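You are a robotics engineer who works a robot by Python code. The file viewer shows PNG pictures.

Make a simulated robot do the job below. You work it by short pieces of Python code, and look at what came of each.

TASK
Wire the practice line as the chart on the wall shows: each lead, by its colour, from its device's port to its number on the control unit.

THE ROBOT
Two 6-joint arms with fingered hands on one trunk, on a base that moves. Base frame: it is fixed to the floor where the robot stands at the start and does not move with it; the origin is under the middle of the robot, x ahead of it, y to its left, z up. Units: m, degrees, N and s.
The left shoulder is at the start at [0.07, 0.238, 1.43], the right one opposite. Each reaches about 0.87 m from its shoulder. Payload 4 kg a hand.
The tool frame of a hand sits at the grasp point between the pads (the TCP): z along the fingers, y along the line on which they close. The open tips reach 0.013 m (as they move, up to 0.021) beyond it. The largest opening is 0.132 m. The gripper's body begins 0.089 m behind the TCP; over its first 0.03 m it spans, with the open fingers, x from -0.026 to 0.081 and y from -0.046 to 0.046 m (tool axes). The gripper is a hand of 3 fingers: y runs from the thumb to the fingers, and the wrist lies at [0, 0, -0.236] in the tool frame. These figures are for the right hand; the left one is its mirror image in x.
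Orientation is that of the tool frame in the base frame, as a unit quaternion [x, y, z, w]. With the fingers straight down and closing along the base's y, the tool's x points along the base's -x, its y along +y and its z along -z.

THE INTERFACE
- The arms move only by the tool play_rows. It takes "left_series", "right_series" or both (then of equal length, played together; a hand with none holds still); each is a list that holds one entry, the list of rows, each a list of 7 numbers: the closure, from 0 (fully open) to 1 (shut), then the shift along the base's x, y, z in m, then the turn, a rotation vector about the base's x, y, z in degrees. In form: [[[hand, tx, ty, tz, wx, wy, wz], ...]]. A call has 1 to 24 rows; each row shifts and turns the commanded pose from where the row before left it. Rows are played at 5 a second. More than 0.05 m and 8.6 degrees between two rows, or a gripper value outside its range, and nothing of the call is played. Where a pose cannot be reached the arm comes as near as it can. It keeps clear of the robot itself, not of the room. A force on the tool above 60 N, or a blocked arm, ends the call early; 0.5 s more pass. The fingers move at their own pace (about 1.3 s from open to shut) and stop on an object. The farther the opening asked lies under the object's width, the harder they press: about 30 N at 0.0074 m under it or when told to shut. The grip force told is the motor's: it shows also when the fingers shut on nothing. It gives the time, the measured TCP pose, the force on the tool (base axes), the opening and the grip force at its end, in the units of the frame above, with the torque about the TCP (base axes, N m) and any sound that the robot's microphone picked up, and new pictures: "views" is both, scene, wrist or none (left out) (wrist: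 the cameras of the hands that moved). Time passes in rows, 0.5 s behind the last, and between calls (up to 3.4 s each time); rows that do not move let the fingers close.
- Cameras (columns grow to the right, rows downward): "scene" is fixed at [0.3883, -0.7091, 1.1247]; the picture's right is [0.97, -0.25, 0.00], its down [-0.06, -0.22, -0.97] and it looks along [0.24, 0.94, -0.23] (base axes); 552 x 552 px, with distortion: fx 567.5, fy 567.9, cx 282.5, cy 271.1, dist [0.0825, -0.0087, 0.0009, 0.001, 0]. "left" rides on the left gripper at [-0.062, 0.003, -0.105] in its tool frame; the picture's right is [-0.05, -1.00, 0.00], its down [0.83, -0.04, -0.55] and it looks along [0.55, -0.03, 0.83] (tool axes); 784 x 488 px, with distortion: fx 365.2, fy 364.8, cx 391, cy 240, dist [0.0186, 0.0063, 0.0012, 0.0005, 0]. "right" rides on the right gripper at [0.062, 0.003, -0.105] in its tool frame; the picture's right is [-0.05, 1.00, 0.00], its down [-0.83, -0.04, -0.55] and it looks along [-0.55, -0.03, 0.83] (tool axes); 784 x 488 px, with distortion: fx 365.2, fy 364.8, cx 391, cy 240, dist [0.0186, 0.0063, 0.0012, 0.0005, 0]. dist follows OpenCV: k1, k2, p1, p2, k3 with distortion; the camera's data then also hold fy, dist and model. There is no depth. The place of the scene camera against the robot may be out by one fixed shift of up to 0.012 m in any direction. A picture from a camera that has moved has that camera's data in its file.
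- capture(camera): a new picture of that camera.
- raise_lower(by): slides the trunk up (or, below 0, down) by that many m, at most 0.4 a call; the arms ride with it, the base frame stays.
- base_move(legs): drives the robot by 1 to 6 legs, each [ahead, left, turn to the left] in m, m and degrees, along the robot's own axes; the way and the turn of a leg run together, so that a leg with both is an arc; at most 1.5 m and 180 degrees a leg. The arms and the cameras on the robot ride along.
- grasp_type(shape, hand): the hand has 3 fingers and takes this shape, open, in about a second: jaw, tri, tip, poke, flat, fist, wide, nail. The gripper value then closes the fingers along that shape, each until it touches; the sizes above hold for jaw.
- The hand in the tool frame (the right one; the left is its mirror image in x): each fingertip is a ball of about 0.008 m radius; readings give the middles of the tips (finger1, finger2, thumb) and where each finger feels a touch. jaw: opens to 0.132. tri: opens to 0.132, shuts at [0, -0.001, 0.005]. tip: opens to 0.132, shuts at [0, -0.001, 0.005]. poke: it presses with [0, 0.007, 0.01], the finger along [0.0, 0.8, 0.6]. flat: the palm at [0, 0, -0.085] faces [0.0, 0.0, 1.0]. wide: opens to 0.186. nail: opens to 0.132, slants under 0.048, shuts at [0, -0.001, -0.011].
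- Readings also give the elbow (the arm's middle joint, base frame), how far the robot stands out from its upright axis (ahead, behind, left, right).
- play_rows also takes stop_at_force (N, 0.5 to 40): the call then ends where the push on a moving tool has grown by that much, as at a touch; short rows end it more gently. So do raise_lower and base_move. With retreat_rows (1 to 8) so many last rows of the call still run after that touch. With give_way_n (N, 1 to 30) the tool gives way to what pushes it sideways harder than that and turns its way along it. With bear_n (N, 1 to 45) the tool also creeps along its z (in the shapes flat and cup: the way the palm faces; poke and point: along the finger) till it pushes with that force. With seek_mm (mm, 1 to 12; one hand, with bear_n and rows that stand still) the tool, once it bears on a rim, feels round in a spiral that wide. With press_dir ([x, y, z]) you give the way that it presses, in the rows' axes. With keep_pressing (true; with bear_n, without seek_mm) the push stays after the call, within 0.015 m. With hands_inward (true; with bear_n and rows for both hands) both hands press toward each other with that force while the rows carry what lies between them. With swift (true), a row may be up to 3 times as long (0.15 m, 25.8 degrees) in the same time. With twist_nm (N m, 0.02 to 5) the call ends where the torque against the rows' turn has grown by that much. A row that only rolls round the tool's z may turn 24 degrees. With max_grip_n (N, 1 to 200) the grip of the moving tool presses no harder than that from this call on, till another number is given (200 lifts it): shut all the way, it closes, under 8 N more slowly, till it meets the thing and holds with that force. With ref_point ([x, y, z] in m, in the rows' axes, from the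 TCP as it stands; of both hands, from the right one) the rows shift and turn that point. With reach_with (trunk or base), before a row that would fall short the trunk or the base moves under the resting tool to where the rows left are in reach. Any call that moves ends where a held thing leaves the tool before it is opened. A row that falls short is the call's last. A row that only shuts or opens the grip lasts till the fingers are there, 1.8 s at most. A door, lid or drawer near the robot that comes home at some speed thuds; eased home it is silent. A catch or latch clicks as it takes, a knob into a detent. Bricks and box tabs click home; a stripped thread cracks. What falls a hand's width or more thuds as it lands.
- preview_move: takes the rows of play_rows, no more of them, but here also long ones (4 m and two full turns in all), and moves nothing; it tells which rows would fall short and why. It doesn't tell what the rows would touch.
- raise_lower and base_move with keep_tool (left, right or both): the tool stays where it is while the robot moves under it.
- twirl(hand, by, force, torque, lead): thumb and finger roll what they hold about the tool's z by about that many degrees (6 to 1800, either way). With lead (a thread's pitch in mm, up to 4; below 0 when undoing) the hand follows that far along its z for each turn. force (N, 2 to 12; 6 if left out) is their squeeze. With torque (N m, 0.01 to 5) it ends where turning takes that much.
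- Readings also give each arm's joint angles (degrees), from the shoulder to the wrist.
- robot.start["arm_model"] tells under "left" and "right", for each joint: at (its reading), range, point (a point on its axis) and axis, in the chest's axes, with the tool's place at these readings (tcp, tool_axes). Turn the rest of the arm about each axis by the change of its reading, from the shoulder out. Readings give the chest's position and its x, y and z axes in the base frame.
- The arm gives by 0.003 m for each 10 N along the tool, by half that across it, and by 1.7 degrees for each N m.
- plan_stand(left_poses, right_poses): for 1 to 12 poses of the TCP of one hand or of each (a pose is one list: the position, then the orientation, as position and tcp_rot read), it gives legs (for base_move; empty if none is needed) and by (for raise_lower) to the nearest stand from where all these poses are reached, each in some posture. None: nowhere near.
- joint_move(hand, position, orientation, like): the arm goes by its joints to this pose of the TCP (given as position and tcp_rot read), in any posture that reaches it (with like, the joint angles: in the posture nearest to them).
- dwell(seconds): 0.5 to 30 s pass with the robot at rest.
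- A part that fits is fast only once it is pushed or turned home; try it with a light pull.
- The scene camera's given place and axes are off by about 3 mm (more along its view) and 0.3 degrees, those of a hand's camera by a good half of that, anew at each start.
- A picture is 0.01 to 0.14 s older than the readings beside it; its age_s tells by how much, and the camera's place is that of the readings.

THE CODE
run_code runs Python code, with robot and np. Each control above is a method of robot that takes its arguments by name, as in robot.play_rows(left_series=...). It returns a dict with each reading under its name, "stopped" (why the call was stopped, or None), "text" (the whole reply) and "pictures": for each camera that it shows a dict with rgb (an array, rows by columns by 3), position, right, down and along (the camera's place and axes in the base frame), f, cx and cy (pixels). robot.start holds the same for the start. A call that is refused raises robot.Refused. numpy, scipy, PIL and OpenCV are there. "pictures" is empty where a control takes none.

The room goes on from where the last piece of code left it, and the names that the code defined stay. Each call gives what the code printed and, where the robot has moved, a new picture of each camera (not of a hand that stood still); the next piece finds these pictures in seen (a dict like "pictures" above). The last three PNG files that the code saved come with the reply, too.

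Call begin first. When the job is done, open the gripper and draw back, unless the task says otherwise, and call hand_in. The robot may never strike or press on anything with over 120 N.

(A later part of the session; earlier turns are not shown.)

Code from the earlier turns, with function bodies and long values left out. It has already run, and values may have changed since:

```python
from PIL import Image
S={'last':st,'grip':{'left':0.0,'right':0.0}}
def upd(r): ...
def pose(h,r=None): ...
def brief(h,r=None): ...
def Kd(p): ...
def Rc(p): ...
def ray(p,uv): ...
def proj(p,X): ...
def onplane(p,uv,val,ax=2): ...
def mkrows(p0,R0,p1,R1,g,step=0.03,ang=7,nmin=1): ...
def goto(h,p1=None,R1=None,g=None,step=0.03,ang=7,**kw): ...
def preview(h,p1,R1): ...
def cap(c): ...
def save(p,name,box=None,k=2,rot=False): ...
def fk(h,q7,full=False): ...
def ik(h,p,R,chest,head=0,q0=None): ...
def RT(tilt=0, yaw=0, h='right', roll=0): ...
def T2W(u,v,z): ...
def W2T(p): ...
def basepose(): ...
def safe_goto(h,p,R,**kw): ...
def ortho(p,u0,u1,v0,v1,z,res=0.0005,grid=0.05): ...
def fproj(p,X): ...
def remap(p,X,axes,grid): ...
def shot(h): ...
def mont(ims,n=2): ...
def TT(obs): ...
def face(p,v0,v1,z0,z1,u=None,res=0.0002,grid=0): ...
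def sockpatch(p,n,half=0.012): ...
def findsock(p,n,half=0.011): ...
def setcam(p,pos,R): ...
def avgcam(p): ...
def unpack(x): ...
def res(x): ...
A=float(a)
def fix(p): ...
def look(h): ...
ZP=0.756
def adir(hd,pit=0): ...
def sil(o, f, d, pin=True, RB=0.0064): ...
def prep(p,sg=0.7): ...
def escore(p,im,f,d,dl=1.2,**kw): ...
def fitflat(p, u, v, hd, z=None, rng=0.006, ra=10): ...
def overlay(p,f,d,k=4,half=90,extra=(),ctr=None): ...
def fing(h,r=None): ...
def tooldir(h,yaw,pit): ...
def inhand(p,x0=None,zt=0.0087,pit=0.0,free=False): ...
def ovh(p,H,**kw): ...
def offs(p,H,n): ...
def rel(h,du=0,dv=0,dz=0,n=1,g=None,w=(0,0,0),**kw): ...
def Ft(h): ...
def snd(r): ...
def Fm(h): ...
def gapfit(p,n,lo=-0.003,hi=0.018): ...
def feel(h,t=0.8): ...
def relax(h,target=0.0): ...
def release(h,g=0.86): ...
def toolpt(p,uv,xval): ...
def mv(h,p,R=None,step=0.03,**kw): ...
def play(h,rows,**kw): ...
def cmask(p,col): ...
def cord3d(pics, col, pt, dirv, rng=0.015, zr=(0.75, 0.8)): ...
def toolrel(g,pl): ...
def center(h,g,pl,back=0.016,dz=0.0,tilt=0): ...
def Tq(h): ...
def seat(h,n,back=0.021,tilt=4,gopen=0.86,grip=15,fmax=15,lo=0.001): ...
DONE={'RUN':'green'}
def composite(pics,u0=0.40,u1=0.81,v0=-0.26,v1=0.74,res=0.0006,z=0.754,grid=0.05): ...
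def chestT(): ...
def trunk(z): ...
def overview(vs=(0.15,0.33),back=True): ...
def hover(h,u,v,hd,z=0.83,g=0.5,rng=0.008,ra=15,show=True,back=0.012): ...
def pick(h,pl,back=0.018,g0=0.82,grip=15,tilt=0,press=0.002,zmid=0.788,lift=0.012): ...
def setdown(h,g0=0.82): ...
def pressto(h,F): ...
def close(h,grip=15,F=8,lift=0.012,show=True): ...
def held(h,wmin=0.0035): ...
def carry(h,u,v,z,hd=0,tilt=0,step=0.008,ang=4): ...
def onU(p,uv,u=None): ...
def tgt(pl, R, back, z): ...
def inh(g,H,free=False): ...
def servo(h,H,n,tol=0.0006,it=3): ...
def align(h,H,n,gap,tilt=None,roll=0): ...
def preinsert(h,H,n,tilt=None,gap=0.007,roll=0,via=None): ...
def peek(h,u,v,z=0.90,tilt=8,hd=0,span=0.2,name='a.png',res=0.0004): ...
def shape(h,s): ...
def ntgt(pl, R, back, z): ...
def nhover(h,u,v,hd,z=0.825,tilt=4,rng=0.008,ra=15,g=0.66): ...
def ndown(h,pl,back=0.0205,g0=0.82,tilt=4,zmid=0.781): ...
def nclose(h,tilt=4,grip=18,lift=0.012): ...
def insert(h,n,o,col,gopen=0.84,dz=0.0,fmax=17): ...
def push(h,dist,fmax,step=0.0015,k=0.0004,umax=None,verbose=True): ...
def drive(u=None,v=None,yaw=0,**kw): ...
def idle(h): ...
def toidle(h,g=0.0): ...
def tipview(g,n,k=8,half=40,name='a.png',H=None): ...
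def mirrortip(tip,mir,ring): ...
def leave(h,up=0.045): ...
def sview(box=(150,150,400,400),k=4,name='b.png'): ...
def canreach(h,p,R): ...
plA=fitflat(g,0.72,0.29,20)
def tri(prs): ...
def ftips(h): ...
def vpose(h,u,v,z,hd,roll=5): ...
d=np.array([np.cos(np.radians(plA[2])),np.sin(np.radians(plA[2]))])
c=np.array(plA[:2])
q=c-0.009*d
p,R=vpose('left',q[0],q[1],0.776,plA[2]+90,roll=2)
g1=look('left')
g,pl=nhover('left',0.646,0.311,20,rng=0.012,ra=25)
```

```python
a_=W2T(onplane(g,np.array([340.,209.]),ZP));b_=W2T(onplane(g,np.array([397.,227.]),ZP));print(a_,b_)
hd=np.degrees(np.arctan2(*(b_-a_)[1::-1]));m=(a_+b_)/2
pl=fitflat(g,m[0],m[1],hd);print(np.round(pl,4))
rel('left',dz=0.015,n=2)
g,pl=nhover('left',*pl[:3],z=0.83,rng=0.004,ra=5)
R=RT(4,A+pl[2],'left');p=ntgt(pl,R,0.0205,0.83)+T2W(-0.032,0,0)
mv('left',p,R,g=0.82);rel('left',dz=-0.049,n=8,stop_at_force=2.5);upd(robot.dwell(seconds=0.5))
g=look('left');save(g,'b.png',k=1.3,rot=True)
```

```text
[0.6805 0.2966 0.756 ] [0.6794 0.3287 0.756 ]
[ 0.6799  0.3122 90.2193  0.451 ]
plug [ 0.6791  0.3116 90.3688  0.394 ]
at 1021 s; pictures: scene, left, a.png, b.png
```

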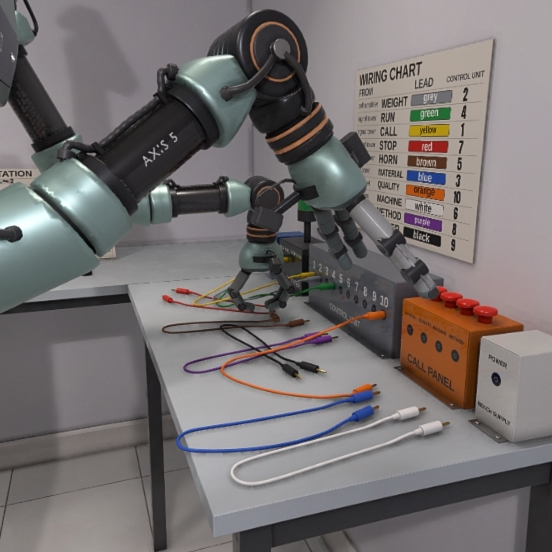

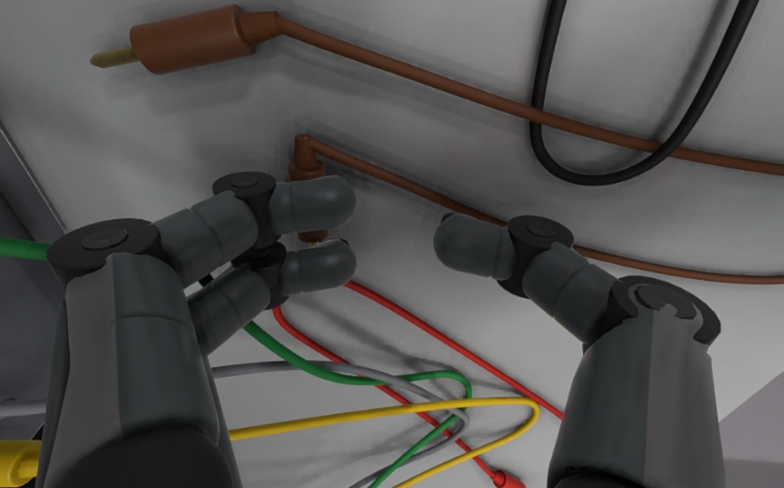

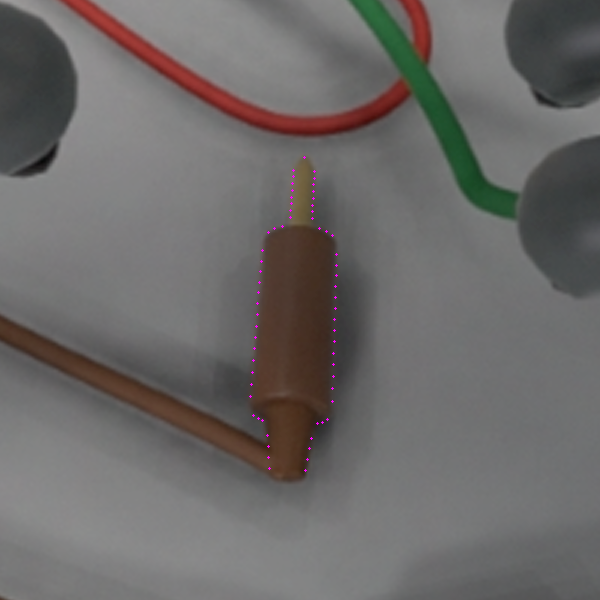

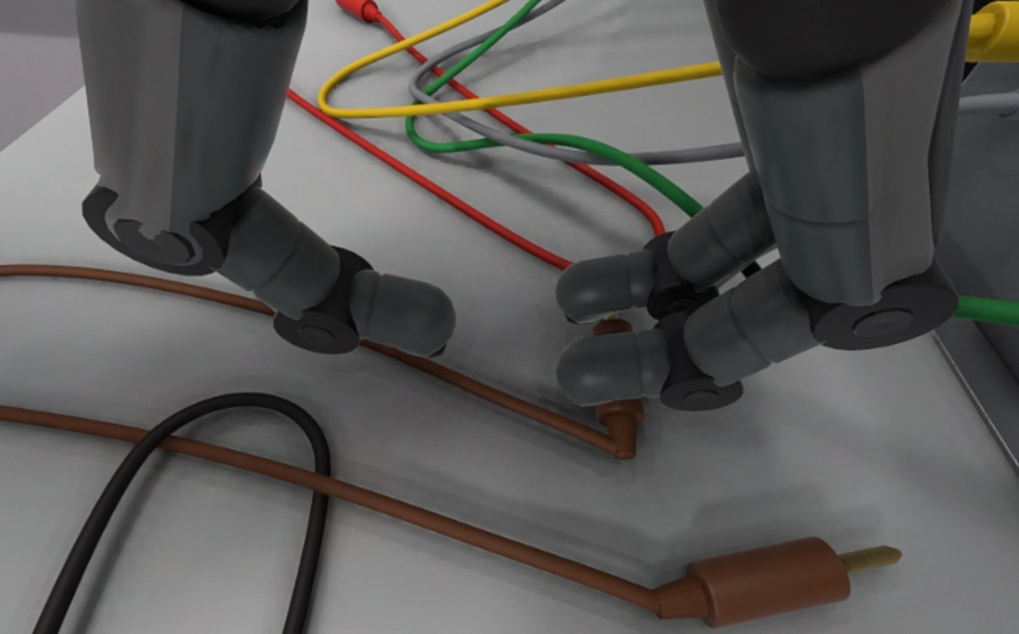

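```python
pl=ndown('left',pl,back=0.020)
HL=nclose('left');g=look('left');save(g,'b.png',k=1.3,rot=True)
```

```text
mid front 18.8 lat@tcp 1.0 z 17.9 yaw -0.0 0.37
touch stop stopped in row 13 
down z 0.7476 front 20.1 lat@tcp -0.2 z -7.1 yaw 0.0 [ 0.3 -0.1  1.3] 0.35
press 3.4 [0.6 0.3 1.5] zt -0.0089 gf 12.2
  w 0.0072 gf 12.7 tips [[-0.0124, 0.0126, -0.0111], [0.0123, 0.0083, -0.0114], [0.0002, -0.0132, -0.0118]] touch [[-0.0091, 0.0072, -0.0111], [0.0108, 0.0038, -0.0105], [0.0006, -0.0075, -0.011]]
inhand [ 19.2089  -5.5696 -11.8744] 0.37 free [ 21.4751  -5.931  -12.1061  -5.0882  -0.2613] 0.38
at 1034 s; pictures: scene, left, a.png, b.png
```

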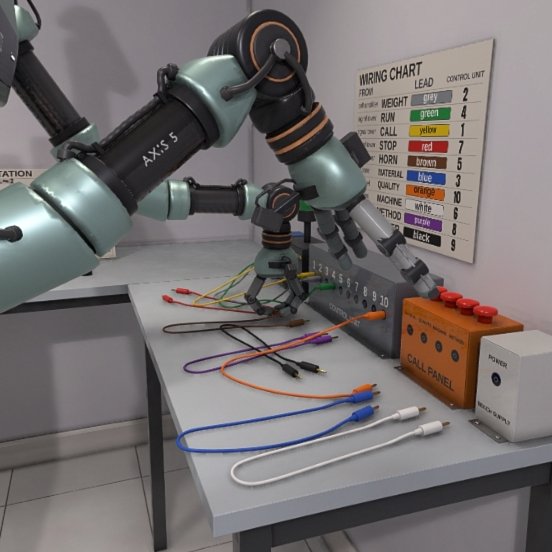

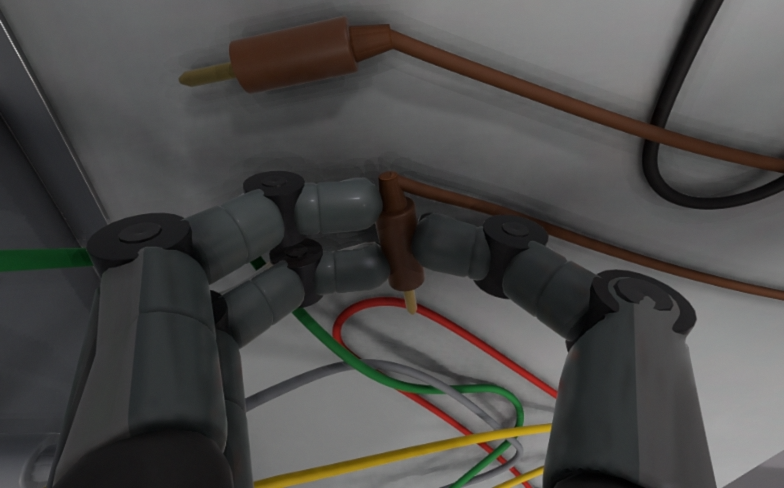

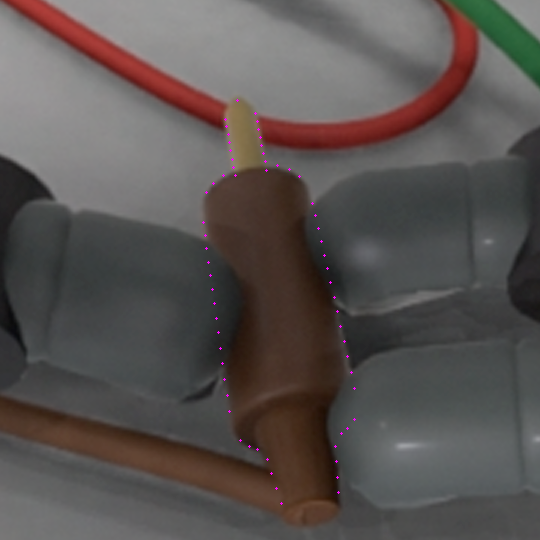

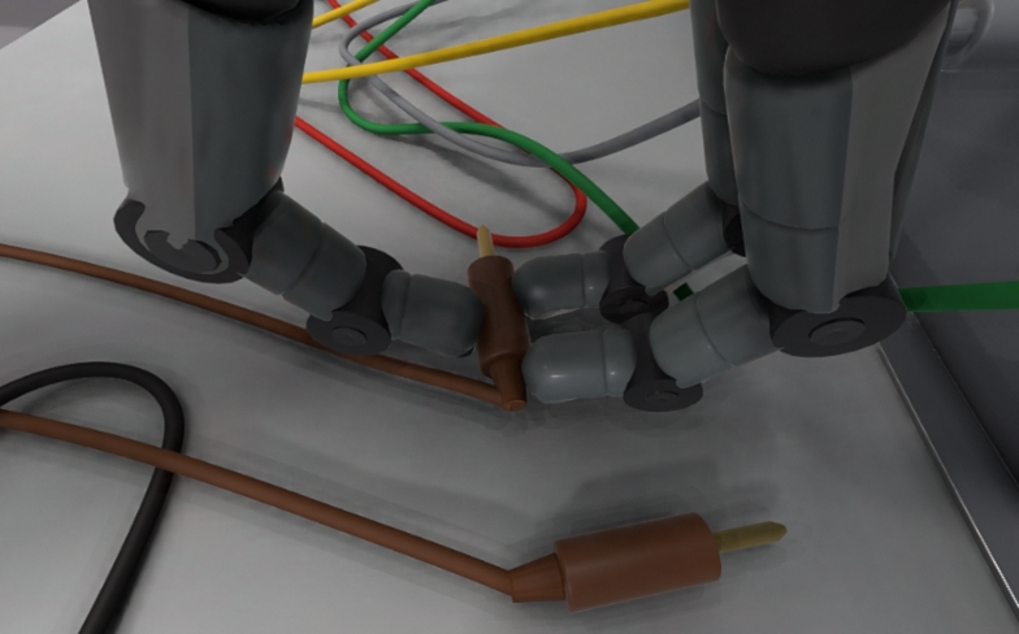

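```python
carry('left',0.635,0.31,0.775,hd=90,tilt=4,step=0.006)
carry('left',0.625,0.32,0.86,hd=70,tilt=4,step=0.008)
carry('left',0.64,0.38,0.885,hd=12,tilt=4,step=0.008,ang=5)
drive(u=0.16,v=0.17,keep_tool='left');held('left')
carry('left',0.69,0.465,0.87,hd=12,tilt=4,step=0.008)
drive(u=0.17,v=0.25,keep_tool='left');held('left')
sview((150,230,380,400),k=4)
HL,o=preinsert('left',HL,'HORN',gap=0.008)
g=look('left');tipview(g,'HORN',H=HL,name='c.png')
```

```text
carry [-0.7 -0.5 -0.2] 0.0072;  carry [-0.1 -0.9  0.7] 0.0072;  carry [ 0.7  0.2 -0.1] 0.0071;base [0.1649 0.1702] 0.1 None
  carry [0.1 0.5 0.1] 0.007;base [0.1676 0.2517] 0.1 None
socket-tip mm (u,v,z) [ 9.87 -0.65  0.2 ] ring [ 0.02 -0.32  0.87] yaw 0.0 pitch -0.0
socket-tip mm (u,v,z) [8.94 0.44 0.59] ring [-0.36  0.29  0.85] yaw 0.0 pitch -0.0
[ 19.0221  -5.2993 -11.1779] 0.37 free [ 20.8335  -5.4747 -11.3626  -5.8215  -1.6715] 0.38 [-0.2 -0.  -0.2]
  w 0.0067 gf 12.7 tips [[-0.0124, 0.0126, -0.0111], [0.0123, 0.0083, -0.0114], [-0.0002, -0.0128, -0.0125]] touch [[-0.0098, 0.0075, -0.0101], [0.0097, 0.0028, -0.0098], [0.0008, -0.0069, -0.0114]]
at 1056 s; pictures: scene, right, left, b.png, a.png, c.png
```

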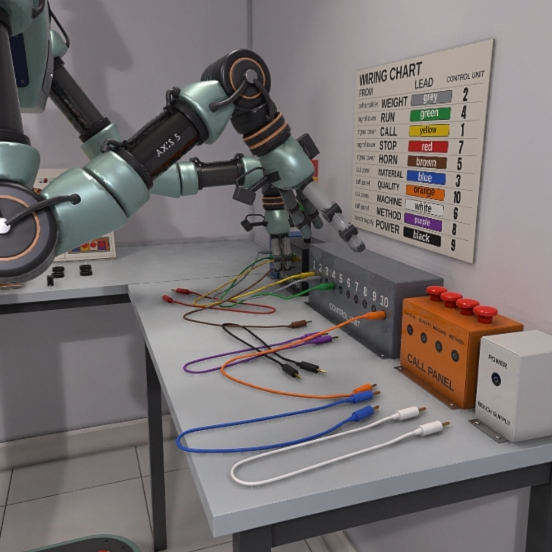

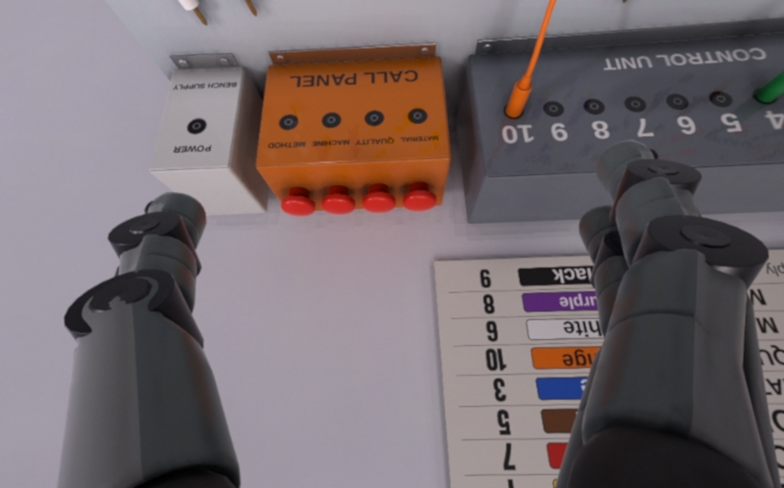

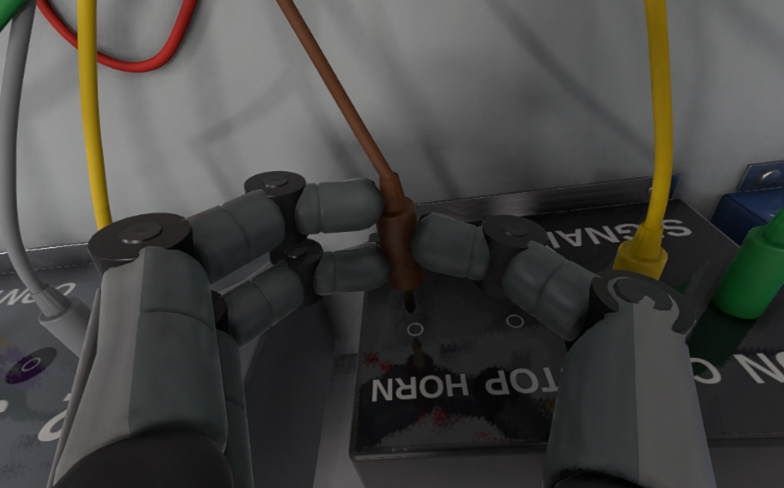

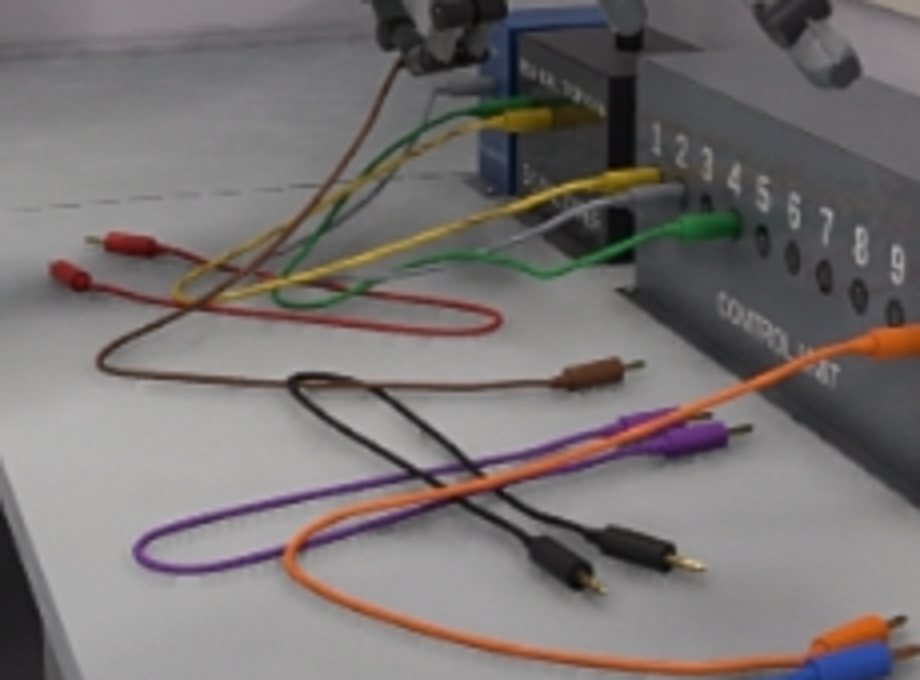

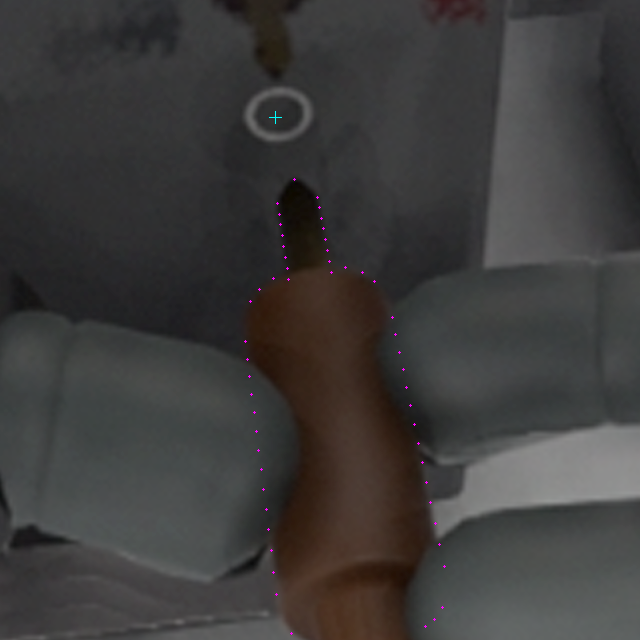

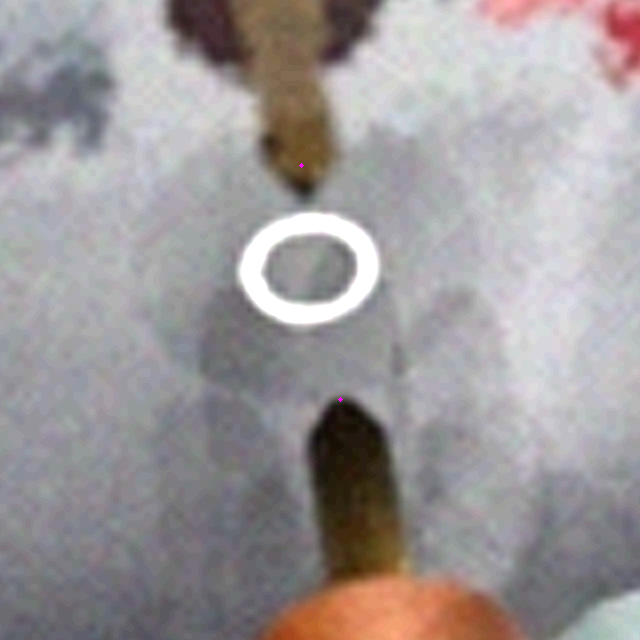

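```python
o=mirrortip((340,397),(304,199),(309,268))
rel('left',dv=o[1]*0.7)
ok=insert('left','HORN',o,'brown',gopen=0.85,dz=o[2]*0.85);print(ok,DONE)
```

```text
socket-tip [7.61 0.54 1.7 ]
   755.3:-0,0,-0 757.5:-0,-0,-0 759.9:0,0,-0 761.1:-1,-0,0 761.8:-0,-0,-0 763.0:-2,0,0 T [-0.03 -0.04 -0.02]
HEARD snap
   765.7:-3,0,0 764.8:-4,0,0 767.2:-3,0,0 768.3:-3,0,1 769.8:-4,0,-0 770.3:-6,0,1 770.8:-7,0,0 771.8:-8,1,2 772.0:-9,1,1 772.4:-9,1,-0 772.8:-10,0,1 775.3:-9,0,0 777.3:-9,1,0 777.5:-12,-0,1 T [-0.01 -0.15  0.04]
final gap [ 0.21   -0.0923 -0.0166] 0.38
True {'RUN': 'green', '4': 'green', '2': 'grey', 'WEIGHT': 'grey', 'CALL': 'yellow', '1': 'yellow', '10': 'orange', 'HORN': 'brown'}
at 1080 s; pictures: scene, left, a.png
```

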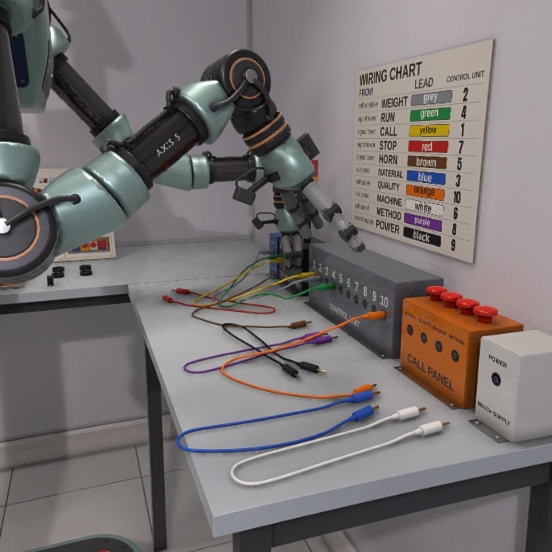

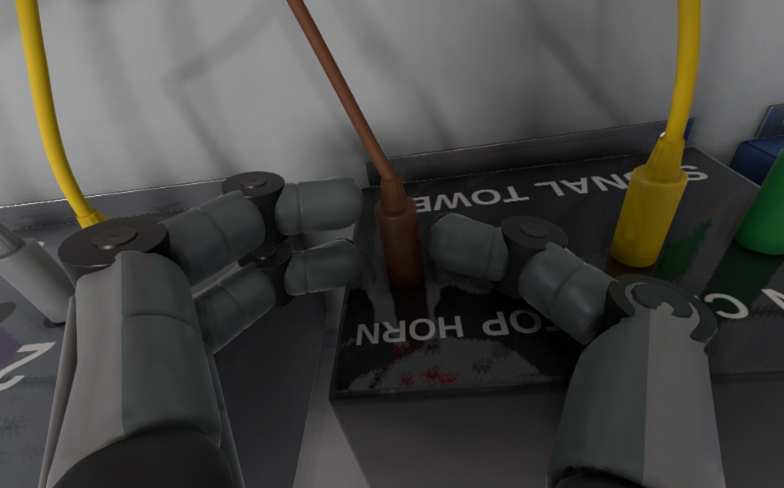

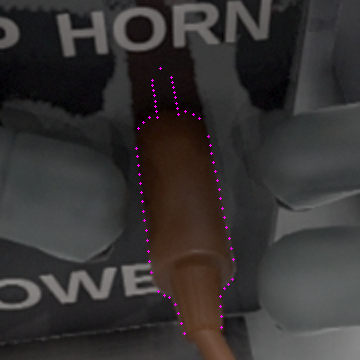

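```python
leave('left');rel('left',du=-0.06,dz=0.05,n=3);toidle('left')
drive(u=0.17,v=0.25,yaw=25)
shape('right','nail');mv('right',T2W(0.69,0.245,0.90),RT(6,A+15,'right'),g=0.66)
g,pl=nhover('right',0.712,0.257,15,z=0.835,rng=0.012,ra=20);save(g,'b.png',k=1.3,rot=True)
```

```text
base [0.1701 0.252 ] 25.1 None
plug [ 0.7077  0.2494 14.6715  0.398 ]
at 1091 s; pictures: scene, right, left, a.png, b.png
```

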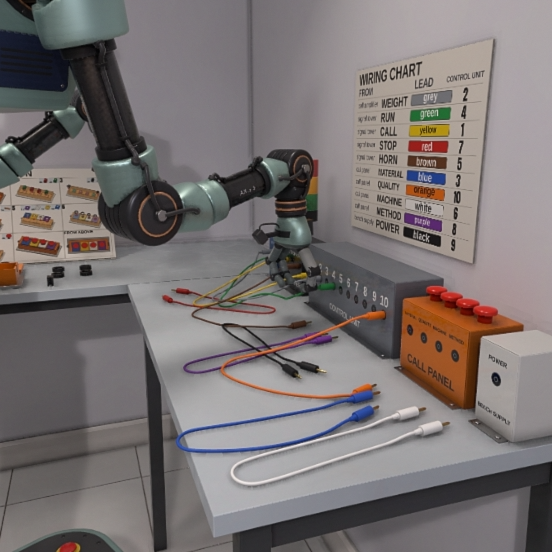

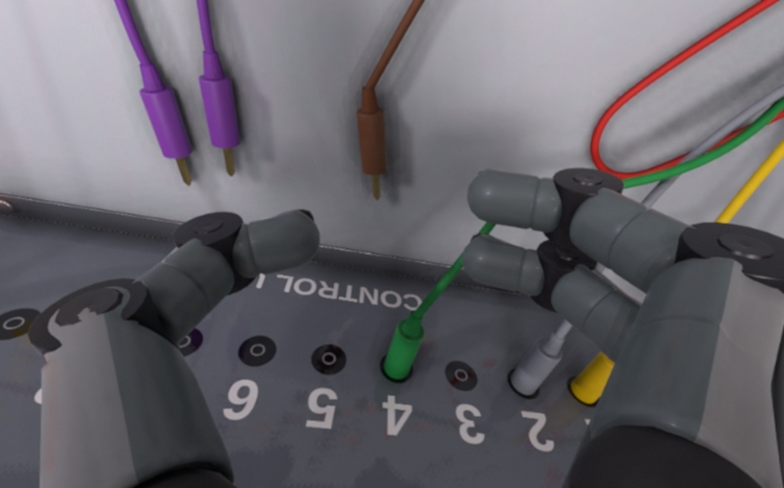

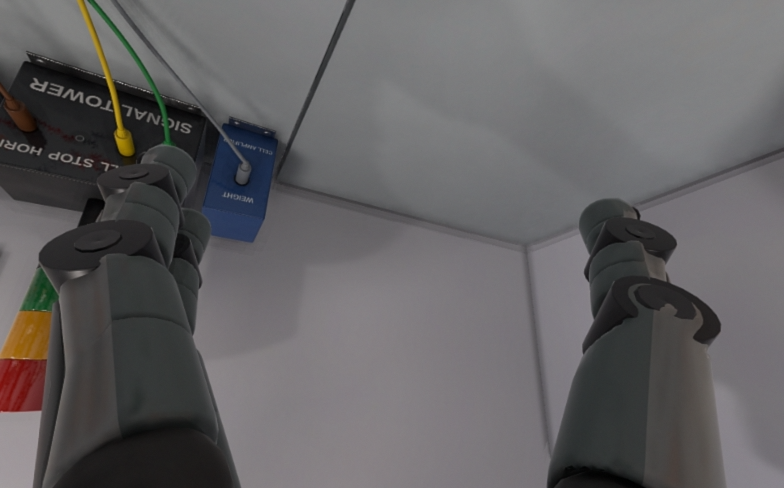

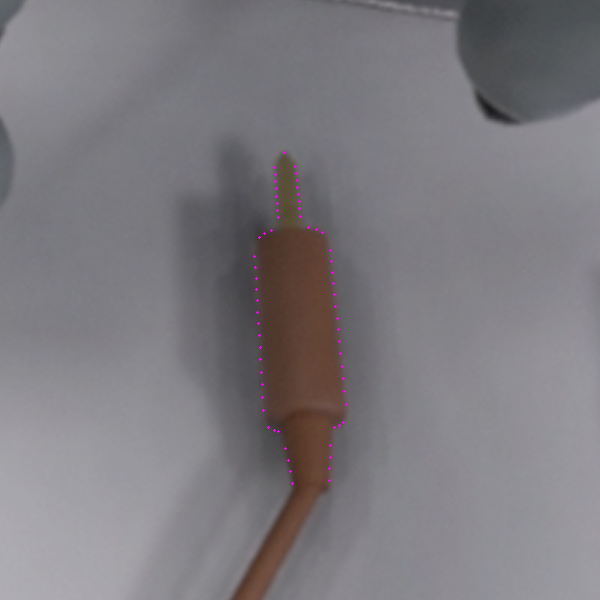

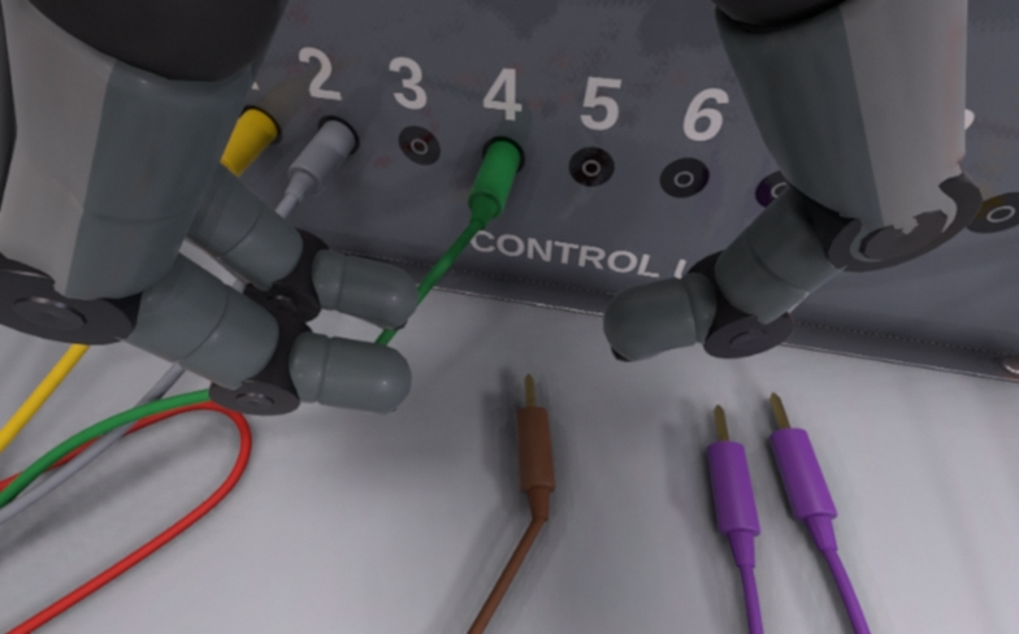

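```python
pl=ndown('right',pl,back=0.020)
HR=nclose('right');Image.open('a.png').save('b.png')
carry('right',0.685,0.235,0.785,hd=12,tilt=4,step=0.006)
carry('right',0.69,0.235,0.845,hd=0,tilt=4,step=0.008)
HR,o=preinsert('right',HR,'5',gap=0.008,roll=4,via=(-0.005,0,0.025))
g=look('right');tipview(g,'5',H=HR,name='c.png')
```

```text
mid front 17.0 lat@tcp 1.7 z 16.5 yaw 0.4 0.37
touch stop stopped in row 13 
down z 0.7476 front 19.9 lat@tcp -1.2 z -7.1 yaw -0.2 [0.4 0.5 0.7] 0.35
press 4.4 [-0.   1.2  2.6] zt -0.0103 gf 17.9
  w 0.0065 gf 12.5 tips [[0.0118, 0.0104, -0.011], [-0.012, 0.0105, -0.0114], [0.0008, -0.0129, -0.0118]] touch [[0.0079, 0.0063, -0.0107], [-0.0103, 0.0037, -0.0103], [-0.0012, -0.0063, -0.0128]]
inhand [21.0184 -2.3176 -5.8817] 0.36 free [35.9977 -3.4375 -6.6636 10.0685  2.2579] 0.39
  carry [-0.2  0.1  0.4] 0.0065;  carry [-0.1  0.5  0.2] 0.006;socket-tip mm (u,v,z) [ 8.21  0.93 -1.64] ring [0.42 0.22 0.89] yaw -0.4 pitch -0.0
socket-tip mm (u,v,z) [7.02 0.54 0.14] ring [0.02 0.57 0.9 ] yaw -1.0 pitch -0.0
[21.0222 -2.9408 -7.0166] 0.35 free [24.3752 -3.2474 -7.4902 -2.4841  3.9421] 0.36 [-0.6 -1.   2.5]
  w 0.0065 gf 17.9 tips [[0.0118, 0.0094, -0.0116], [-0.0121, 0.009, -0.0104], [-0.0003, -0.0129, -0.0127]] touch [[0.0069, 0.0061, -0.0109], [-0.011, 0.004, -0.0106], [-0.0012, -0.0074, -0.0122]]
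at 1116 s; pictures: scene, right, b.png, a.png, c.png
```

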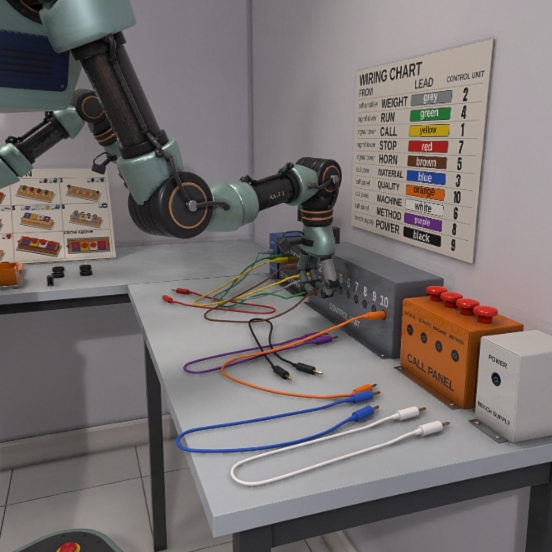

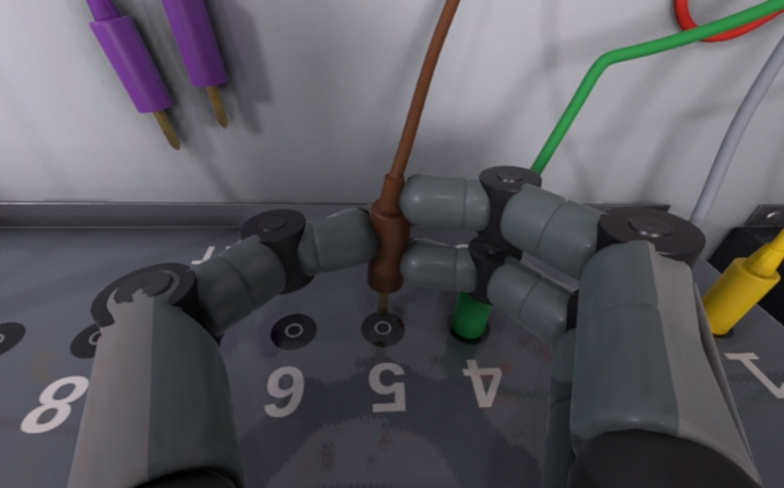

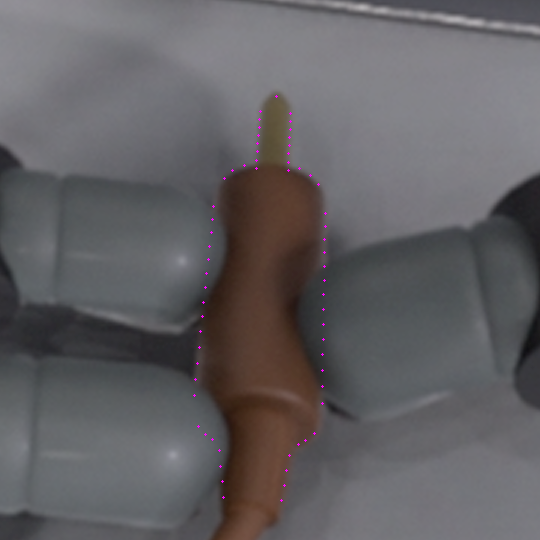

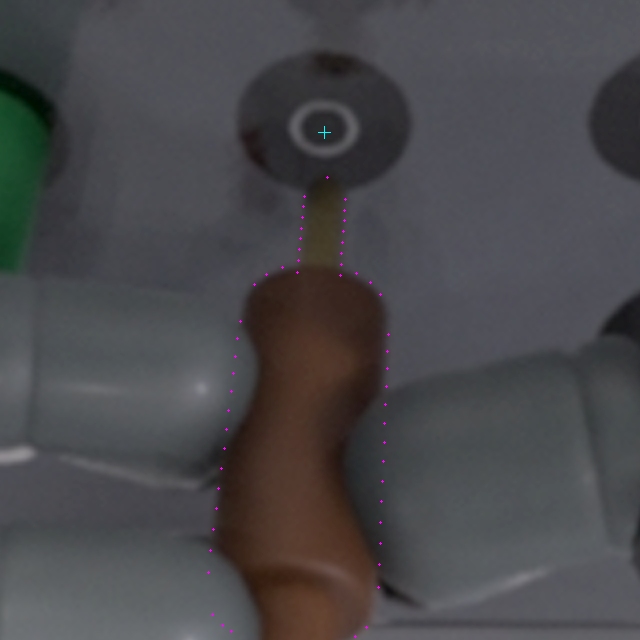

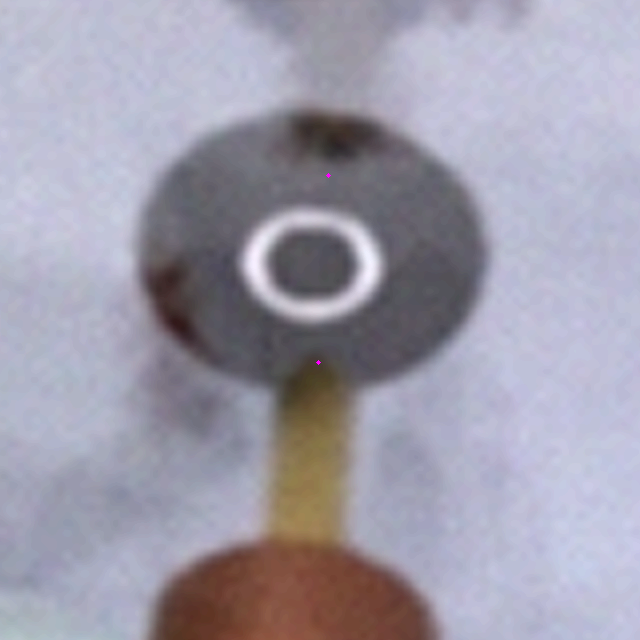

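```python
def rollabout(h,H,deg):
    p,R=pose(h);rp=R.apply(H['f']);w=adir(0)*deg
    n=max(1,int(np.ceil(abs(deg)/2)))
    play(h,[[S['grip'][h],0,0,0,*map(float,w/n)]]*n,ref_point=[float(x) for x in rp]);upd(robot.dwell(seconds=0.6));print('F',Fm(h))
rollabout('right',HR,4)
g,HR,o=servo('right',HR,'5');print(Fm('right'));tipview(g,'5',H=HR,name='a.png')
```

```text
F [ 0.5 -0.6  0. ]
socket-tip mm (u,v,z) [7.74 0.66 0.58] ring [0.82 0.41 0.9 ] yaw -1.1 pitch -0.1
socket-tip mm (u,v,z) [ 8.95 -0.04 -0.3 ] ring [ 1.04 -0.77  0.91] yaw -1.1 pitch -0.1
[0.1 0.1 0.1]
at 1119 s; pictures: scene, right, a.png
```

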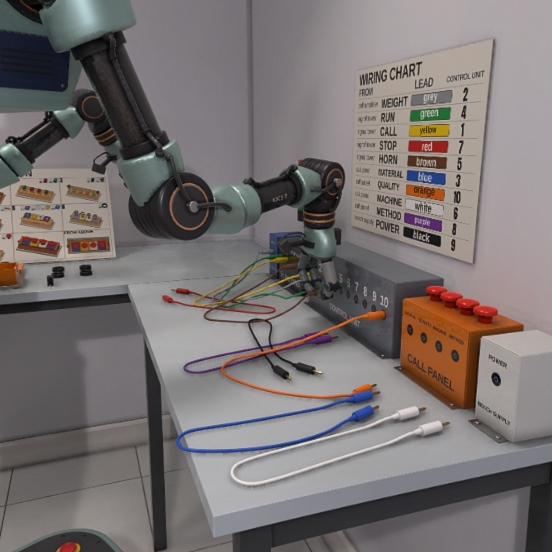

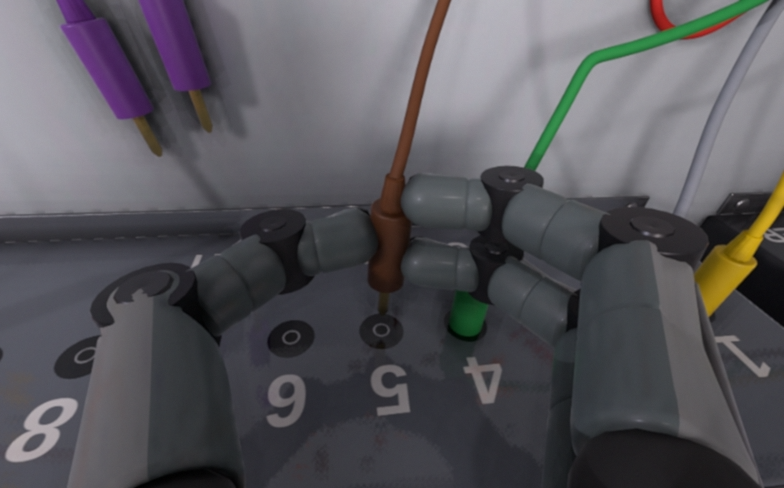

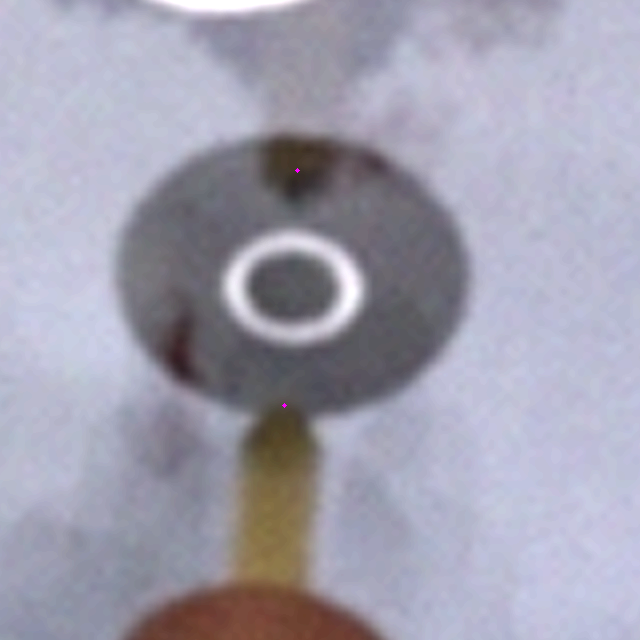

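```python
o=mirrortip((284,402),(297,203),(293,287))
ok=insert('right','5',o,'brown',gopen=0.85,dz=o[2]*0.7);print(ok,DONE)
```

```text
socket-tip [ 7.61 -0.2   0.73]
   755.6:-2,-1,2 755.9:-2,-0,2 756.6:-0,-0,1 758.2:-1,0,0 759.0:-2,0,1 761.2:-1,-0,0 761.1:-2,-0,-0 763.1:-3,0,-0 T [-0.   -0.01  0.02]
   763.5:-6,0,0 764.4:-7,-0,1 765.6:-6,0,1 766.8:-6,0,-1 766.9:-8,-0,0 770.0:-10,-1,1 770.3:-12,0,-1 768.6:-15,-1,0 769.0:-16,-0,1 769.8:-18,-1,1 T [ 0.09 -0.19  0.05]
  w 0.0067 gf 18.1 tips [[0.0111, 0.0111, -0.0116], [-0.0117, 0.0079, -0.011], [-0.0001, -0.013, -0.0134]] touch [[0.009, 0.006, -0.0111], [-0.0105, 0.0037, -0.0099], [-0.0013, -0.0072, -0.0111]]
NO SNAP [ 5.0436  0.8595 -1.0833] 0.31072929645316644
False {'RUN': 'green', '4': 'green', '2': 'grey', 'WEIGHT': 'grey', 'CALL': 'yellow', '1': 'yellow', '10': 'orange', 'HORN': 'brown'}
at 1137 s; pictures: scene, right, a.png
```

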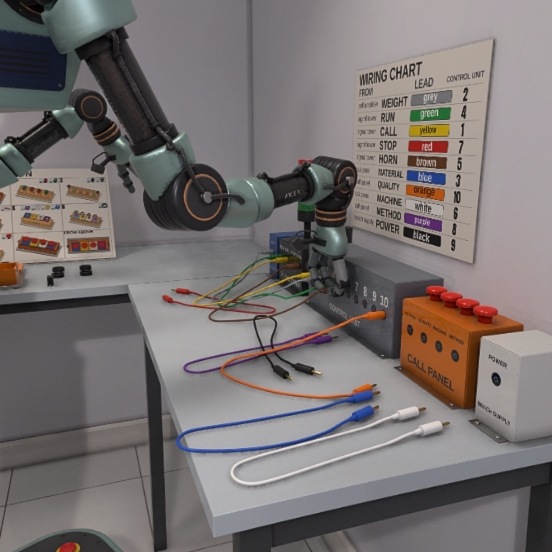

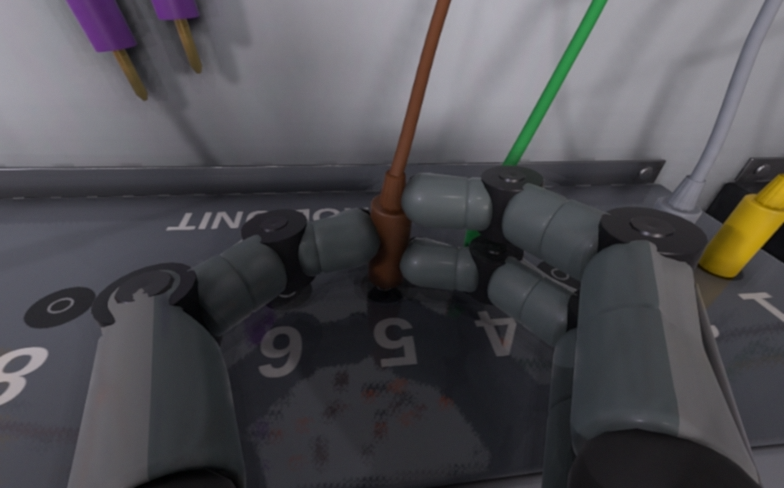

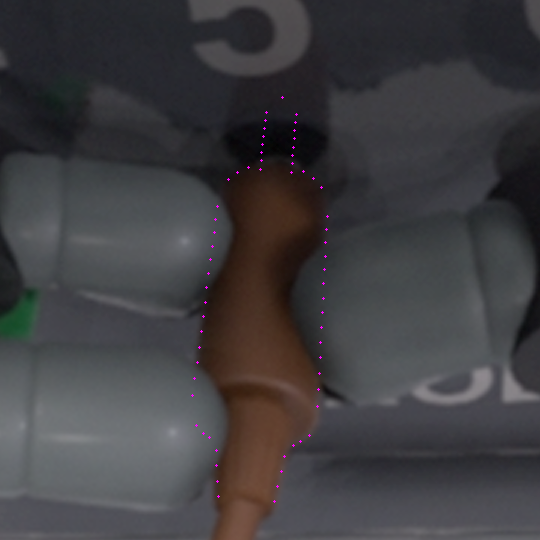

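```python
feel('right',0.6)
snap=push('right',0.008,22.5);fing('right')
g=look('right');x,sc_,fd_=gapfit(g,'5',-0.002,0.01);print(snap,x,sc_);save(overlay(g,*fd_,k=3),'a.png',k=1)
```

```text
[0.7698 0.2483 0.8134] Fm [-17.7  -0.8   1.3] T [ 0.11 -0.19  0.02] gf 18.1 w 0.0067 []
HEARD snap
   771.7:-19,-0,1 772.1:-20,-0,1 776.1:-18,0,-0 T [ 0.05 -0.18  0.02]
  w 0.0062 gf 18.3 tips [[0.0127, 0.0111, -0.0113], [-0.0117, 0.0079, -0.011], [-0.0001, -0.013, -0.0134]] touch [[0.0092, 0.0062, -0.0104], [-0.0114, 0.0041, -0.0098], [-0.0013, -0.007, -0.0101]]
True [-0.8446  0.0738 -0.2811] 0.31164920862698764
at 1141 s; pictures: scene, right, a.png
```

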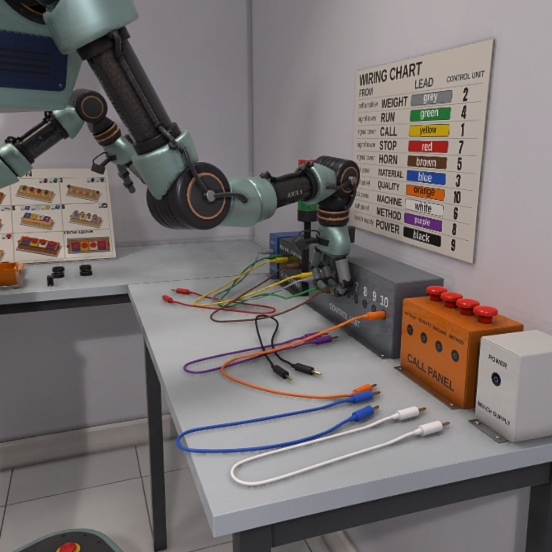

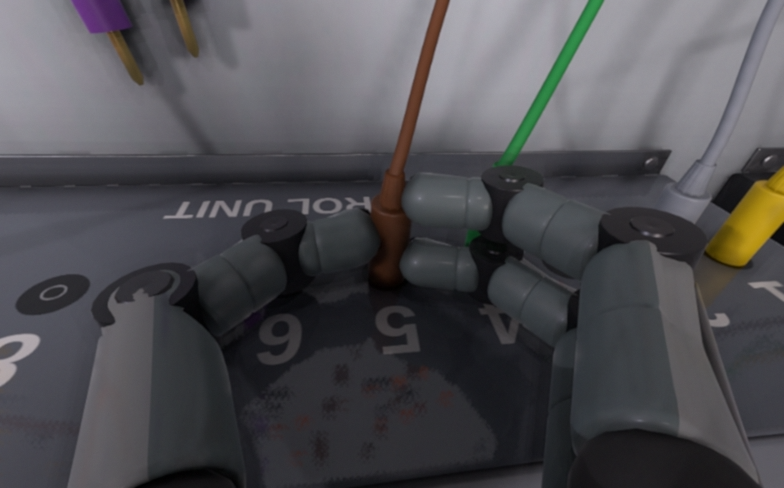

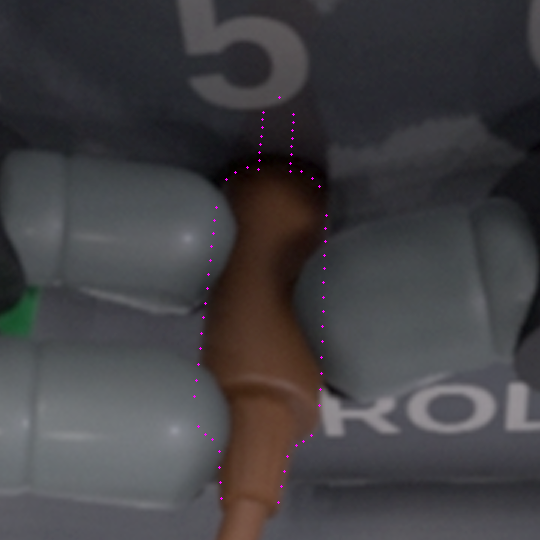

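```python
release('right',0.85);upd(robot.dwell(seconds=0.5))
g=look('right');x,sc_,fd_=gapfit(g,'5',-0.003,0.012);print('final gap',x,sc_);DONE['5']='brown';save(overlay(g,*fd_,k=2),'c.png',k=1)
leave('right');rel('right',du=-0.05,dz=0.05,n=3);toidle('right')
drive(u=0.15,v=0.15,yaw=0)
shape('right','jaw')
mv('right',T2W(0.66,-0.08,0.87),RT(4,A,'right'),g=0.0);upd(robot.dwell(seconds=0.8))
g=look('right');im=ortho(g,0.58,0.80,-0.24,0.14,0.756,res=0.0003,grid=0.05);save(im,'a.png',k=1)
PO=fitflat(g,0.69,-0.058,27);PB=fitflat(g,0.683,-0.076,8,rng=0.004);print(np.round(PO,4),np.round(PB,4))
sview((150,230,400,420),k=4)
```

```text
final gap [-0.6494  1.3691  0.1797] 0.3978840442080247
base [0.1468 0.1456] 0.3 None
[ 0.6869 -0.0593 22.9986  0.5839] [ 0.6769 -0.0767  8.7683  0.5408]
at 1156 s; pictures: scene, right, left, c.png, a.png, b.png
```

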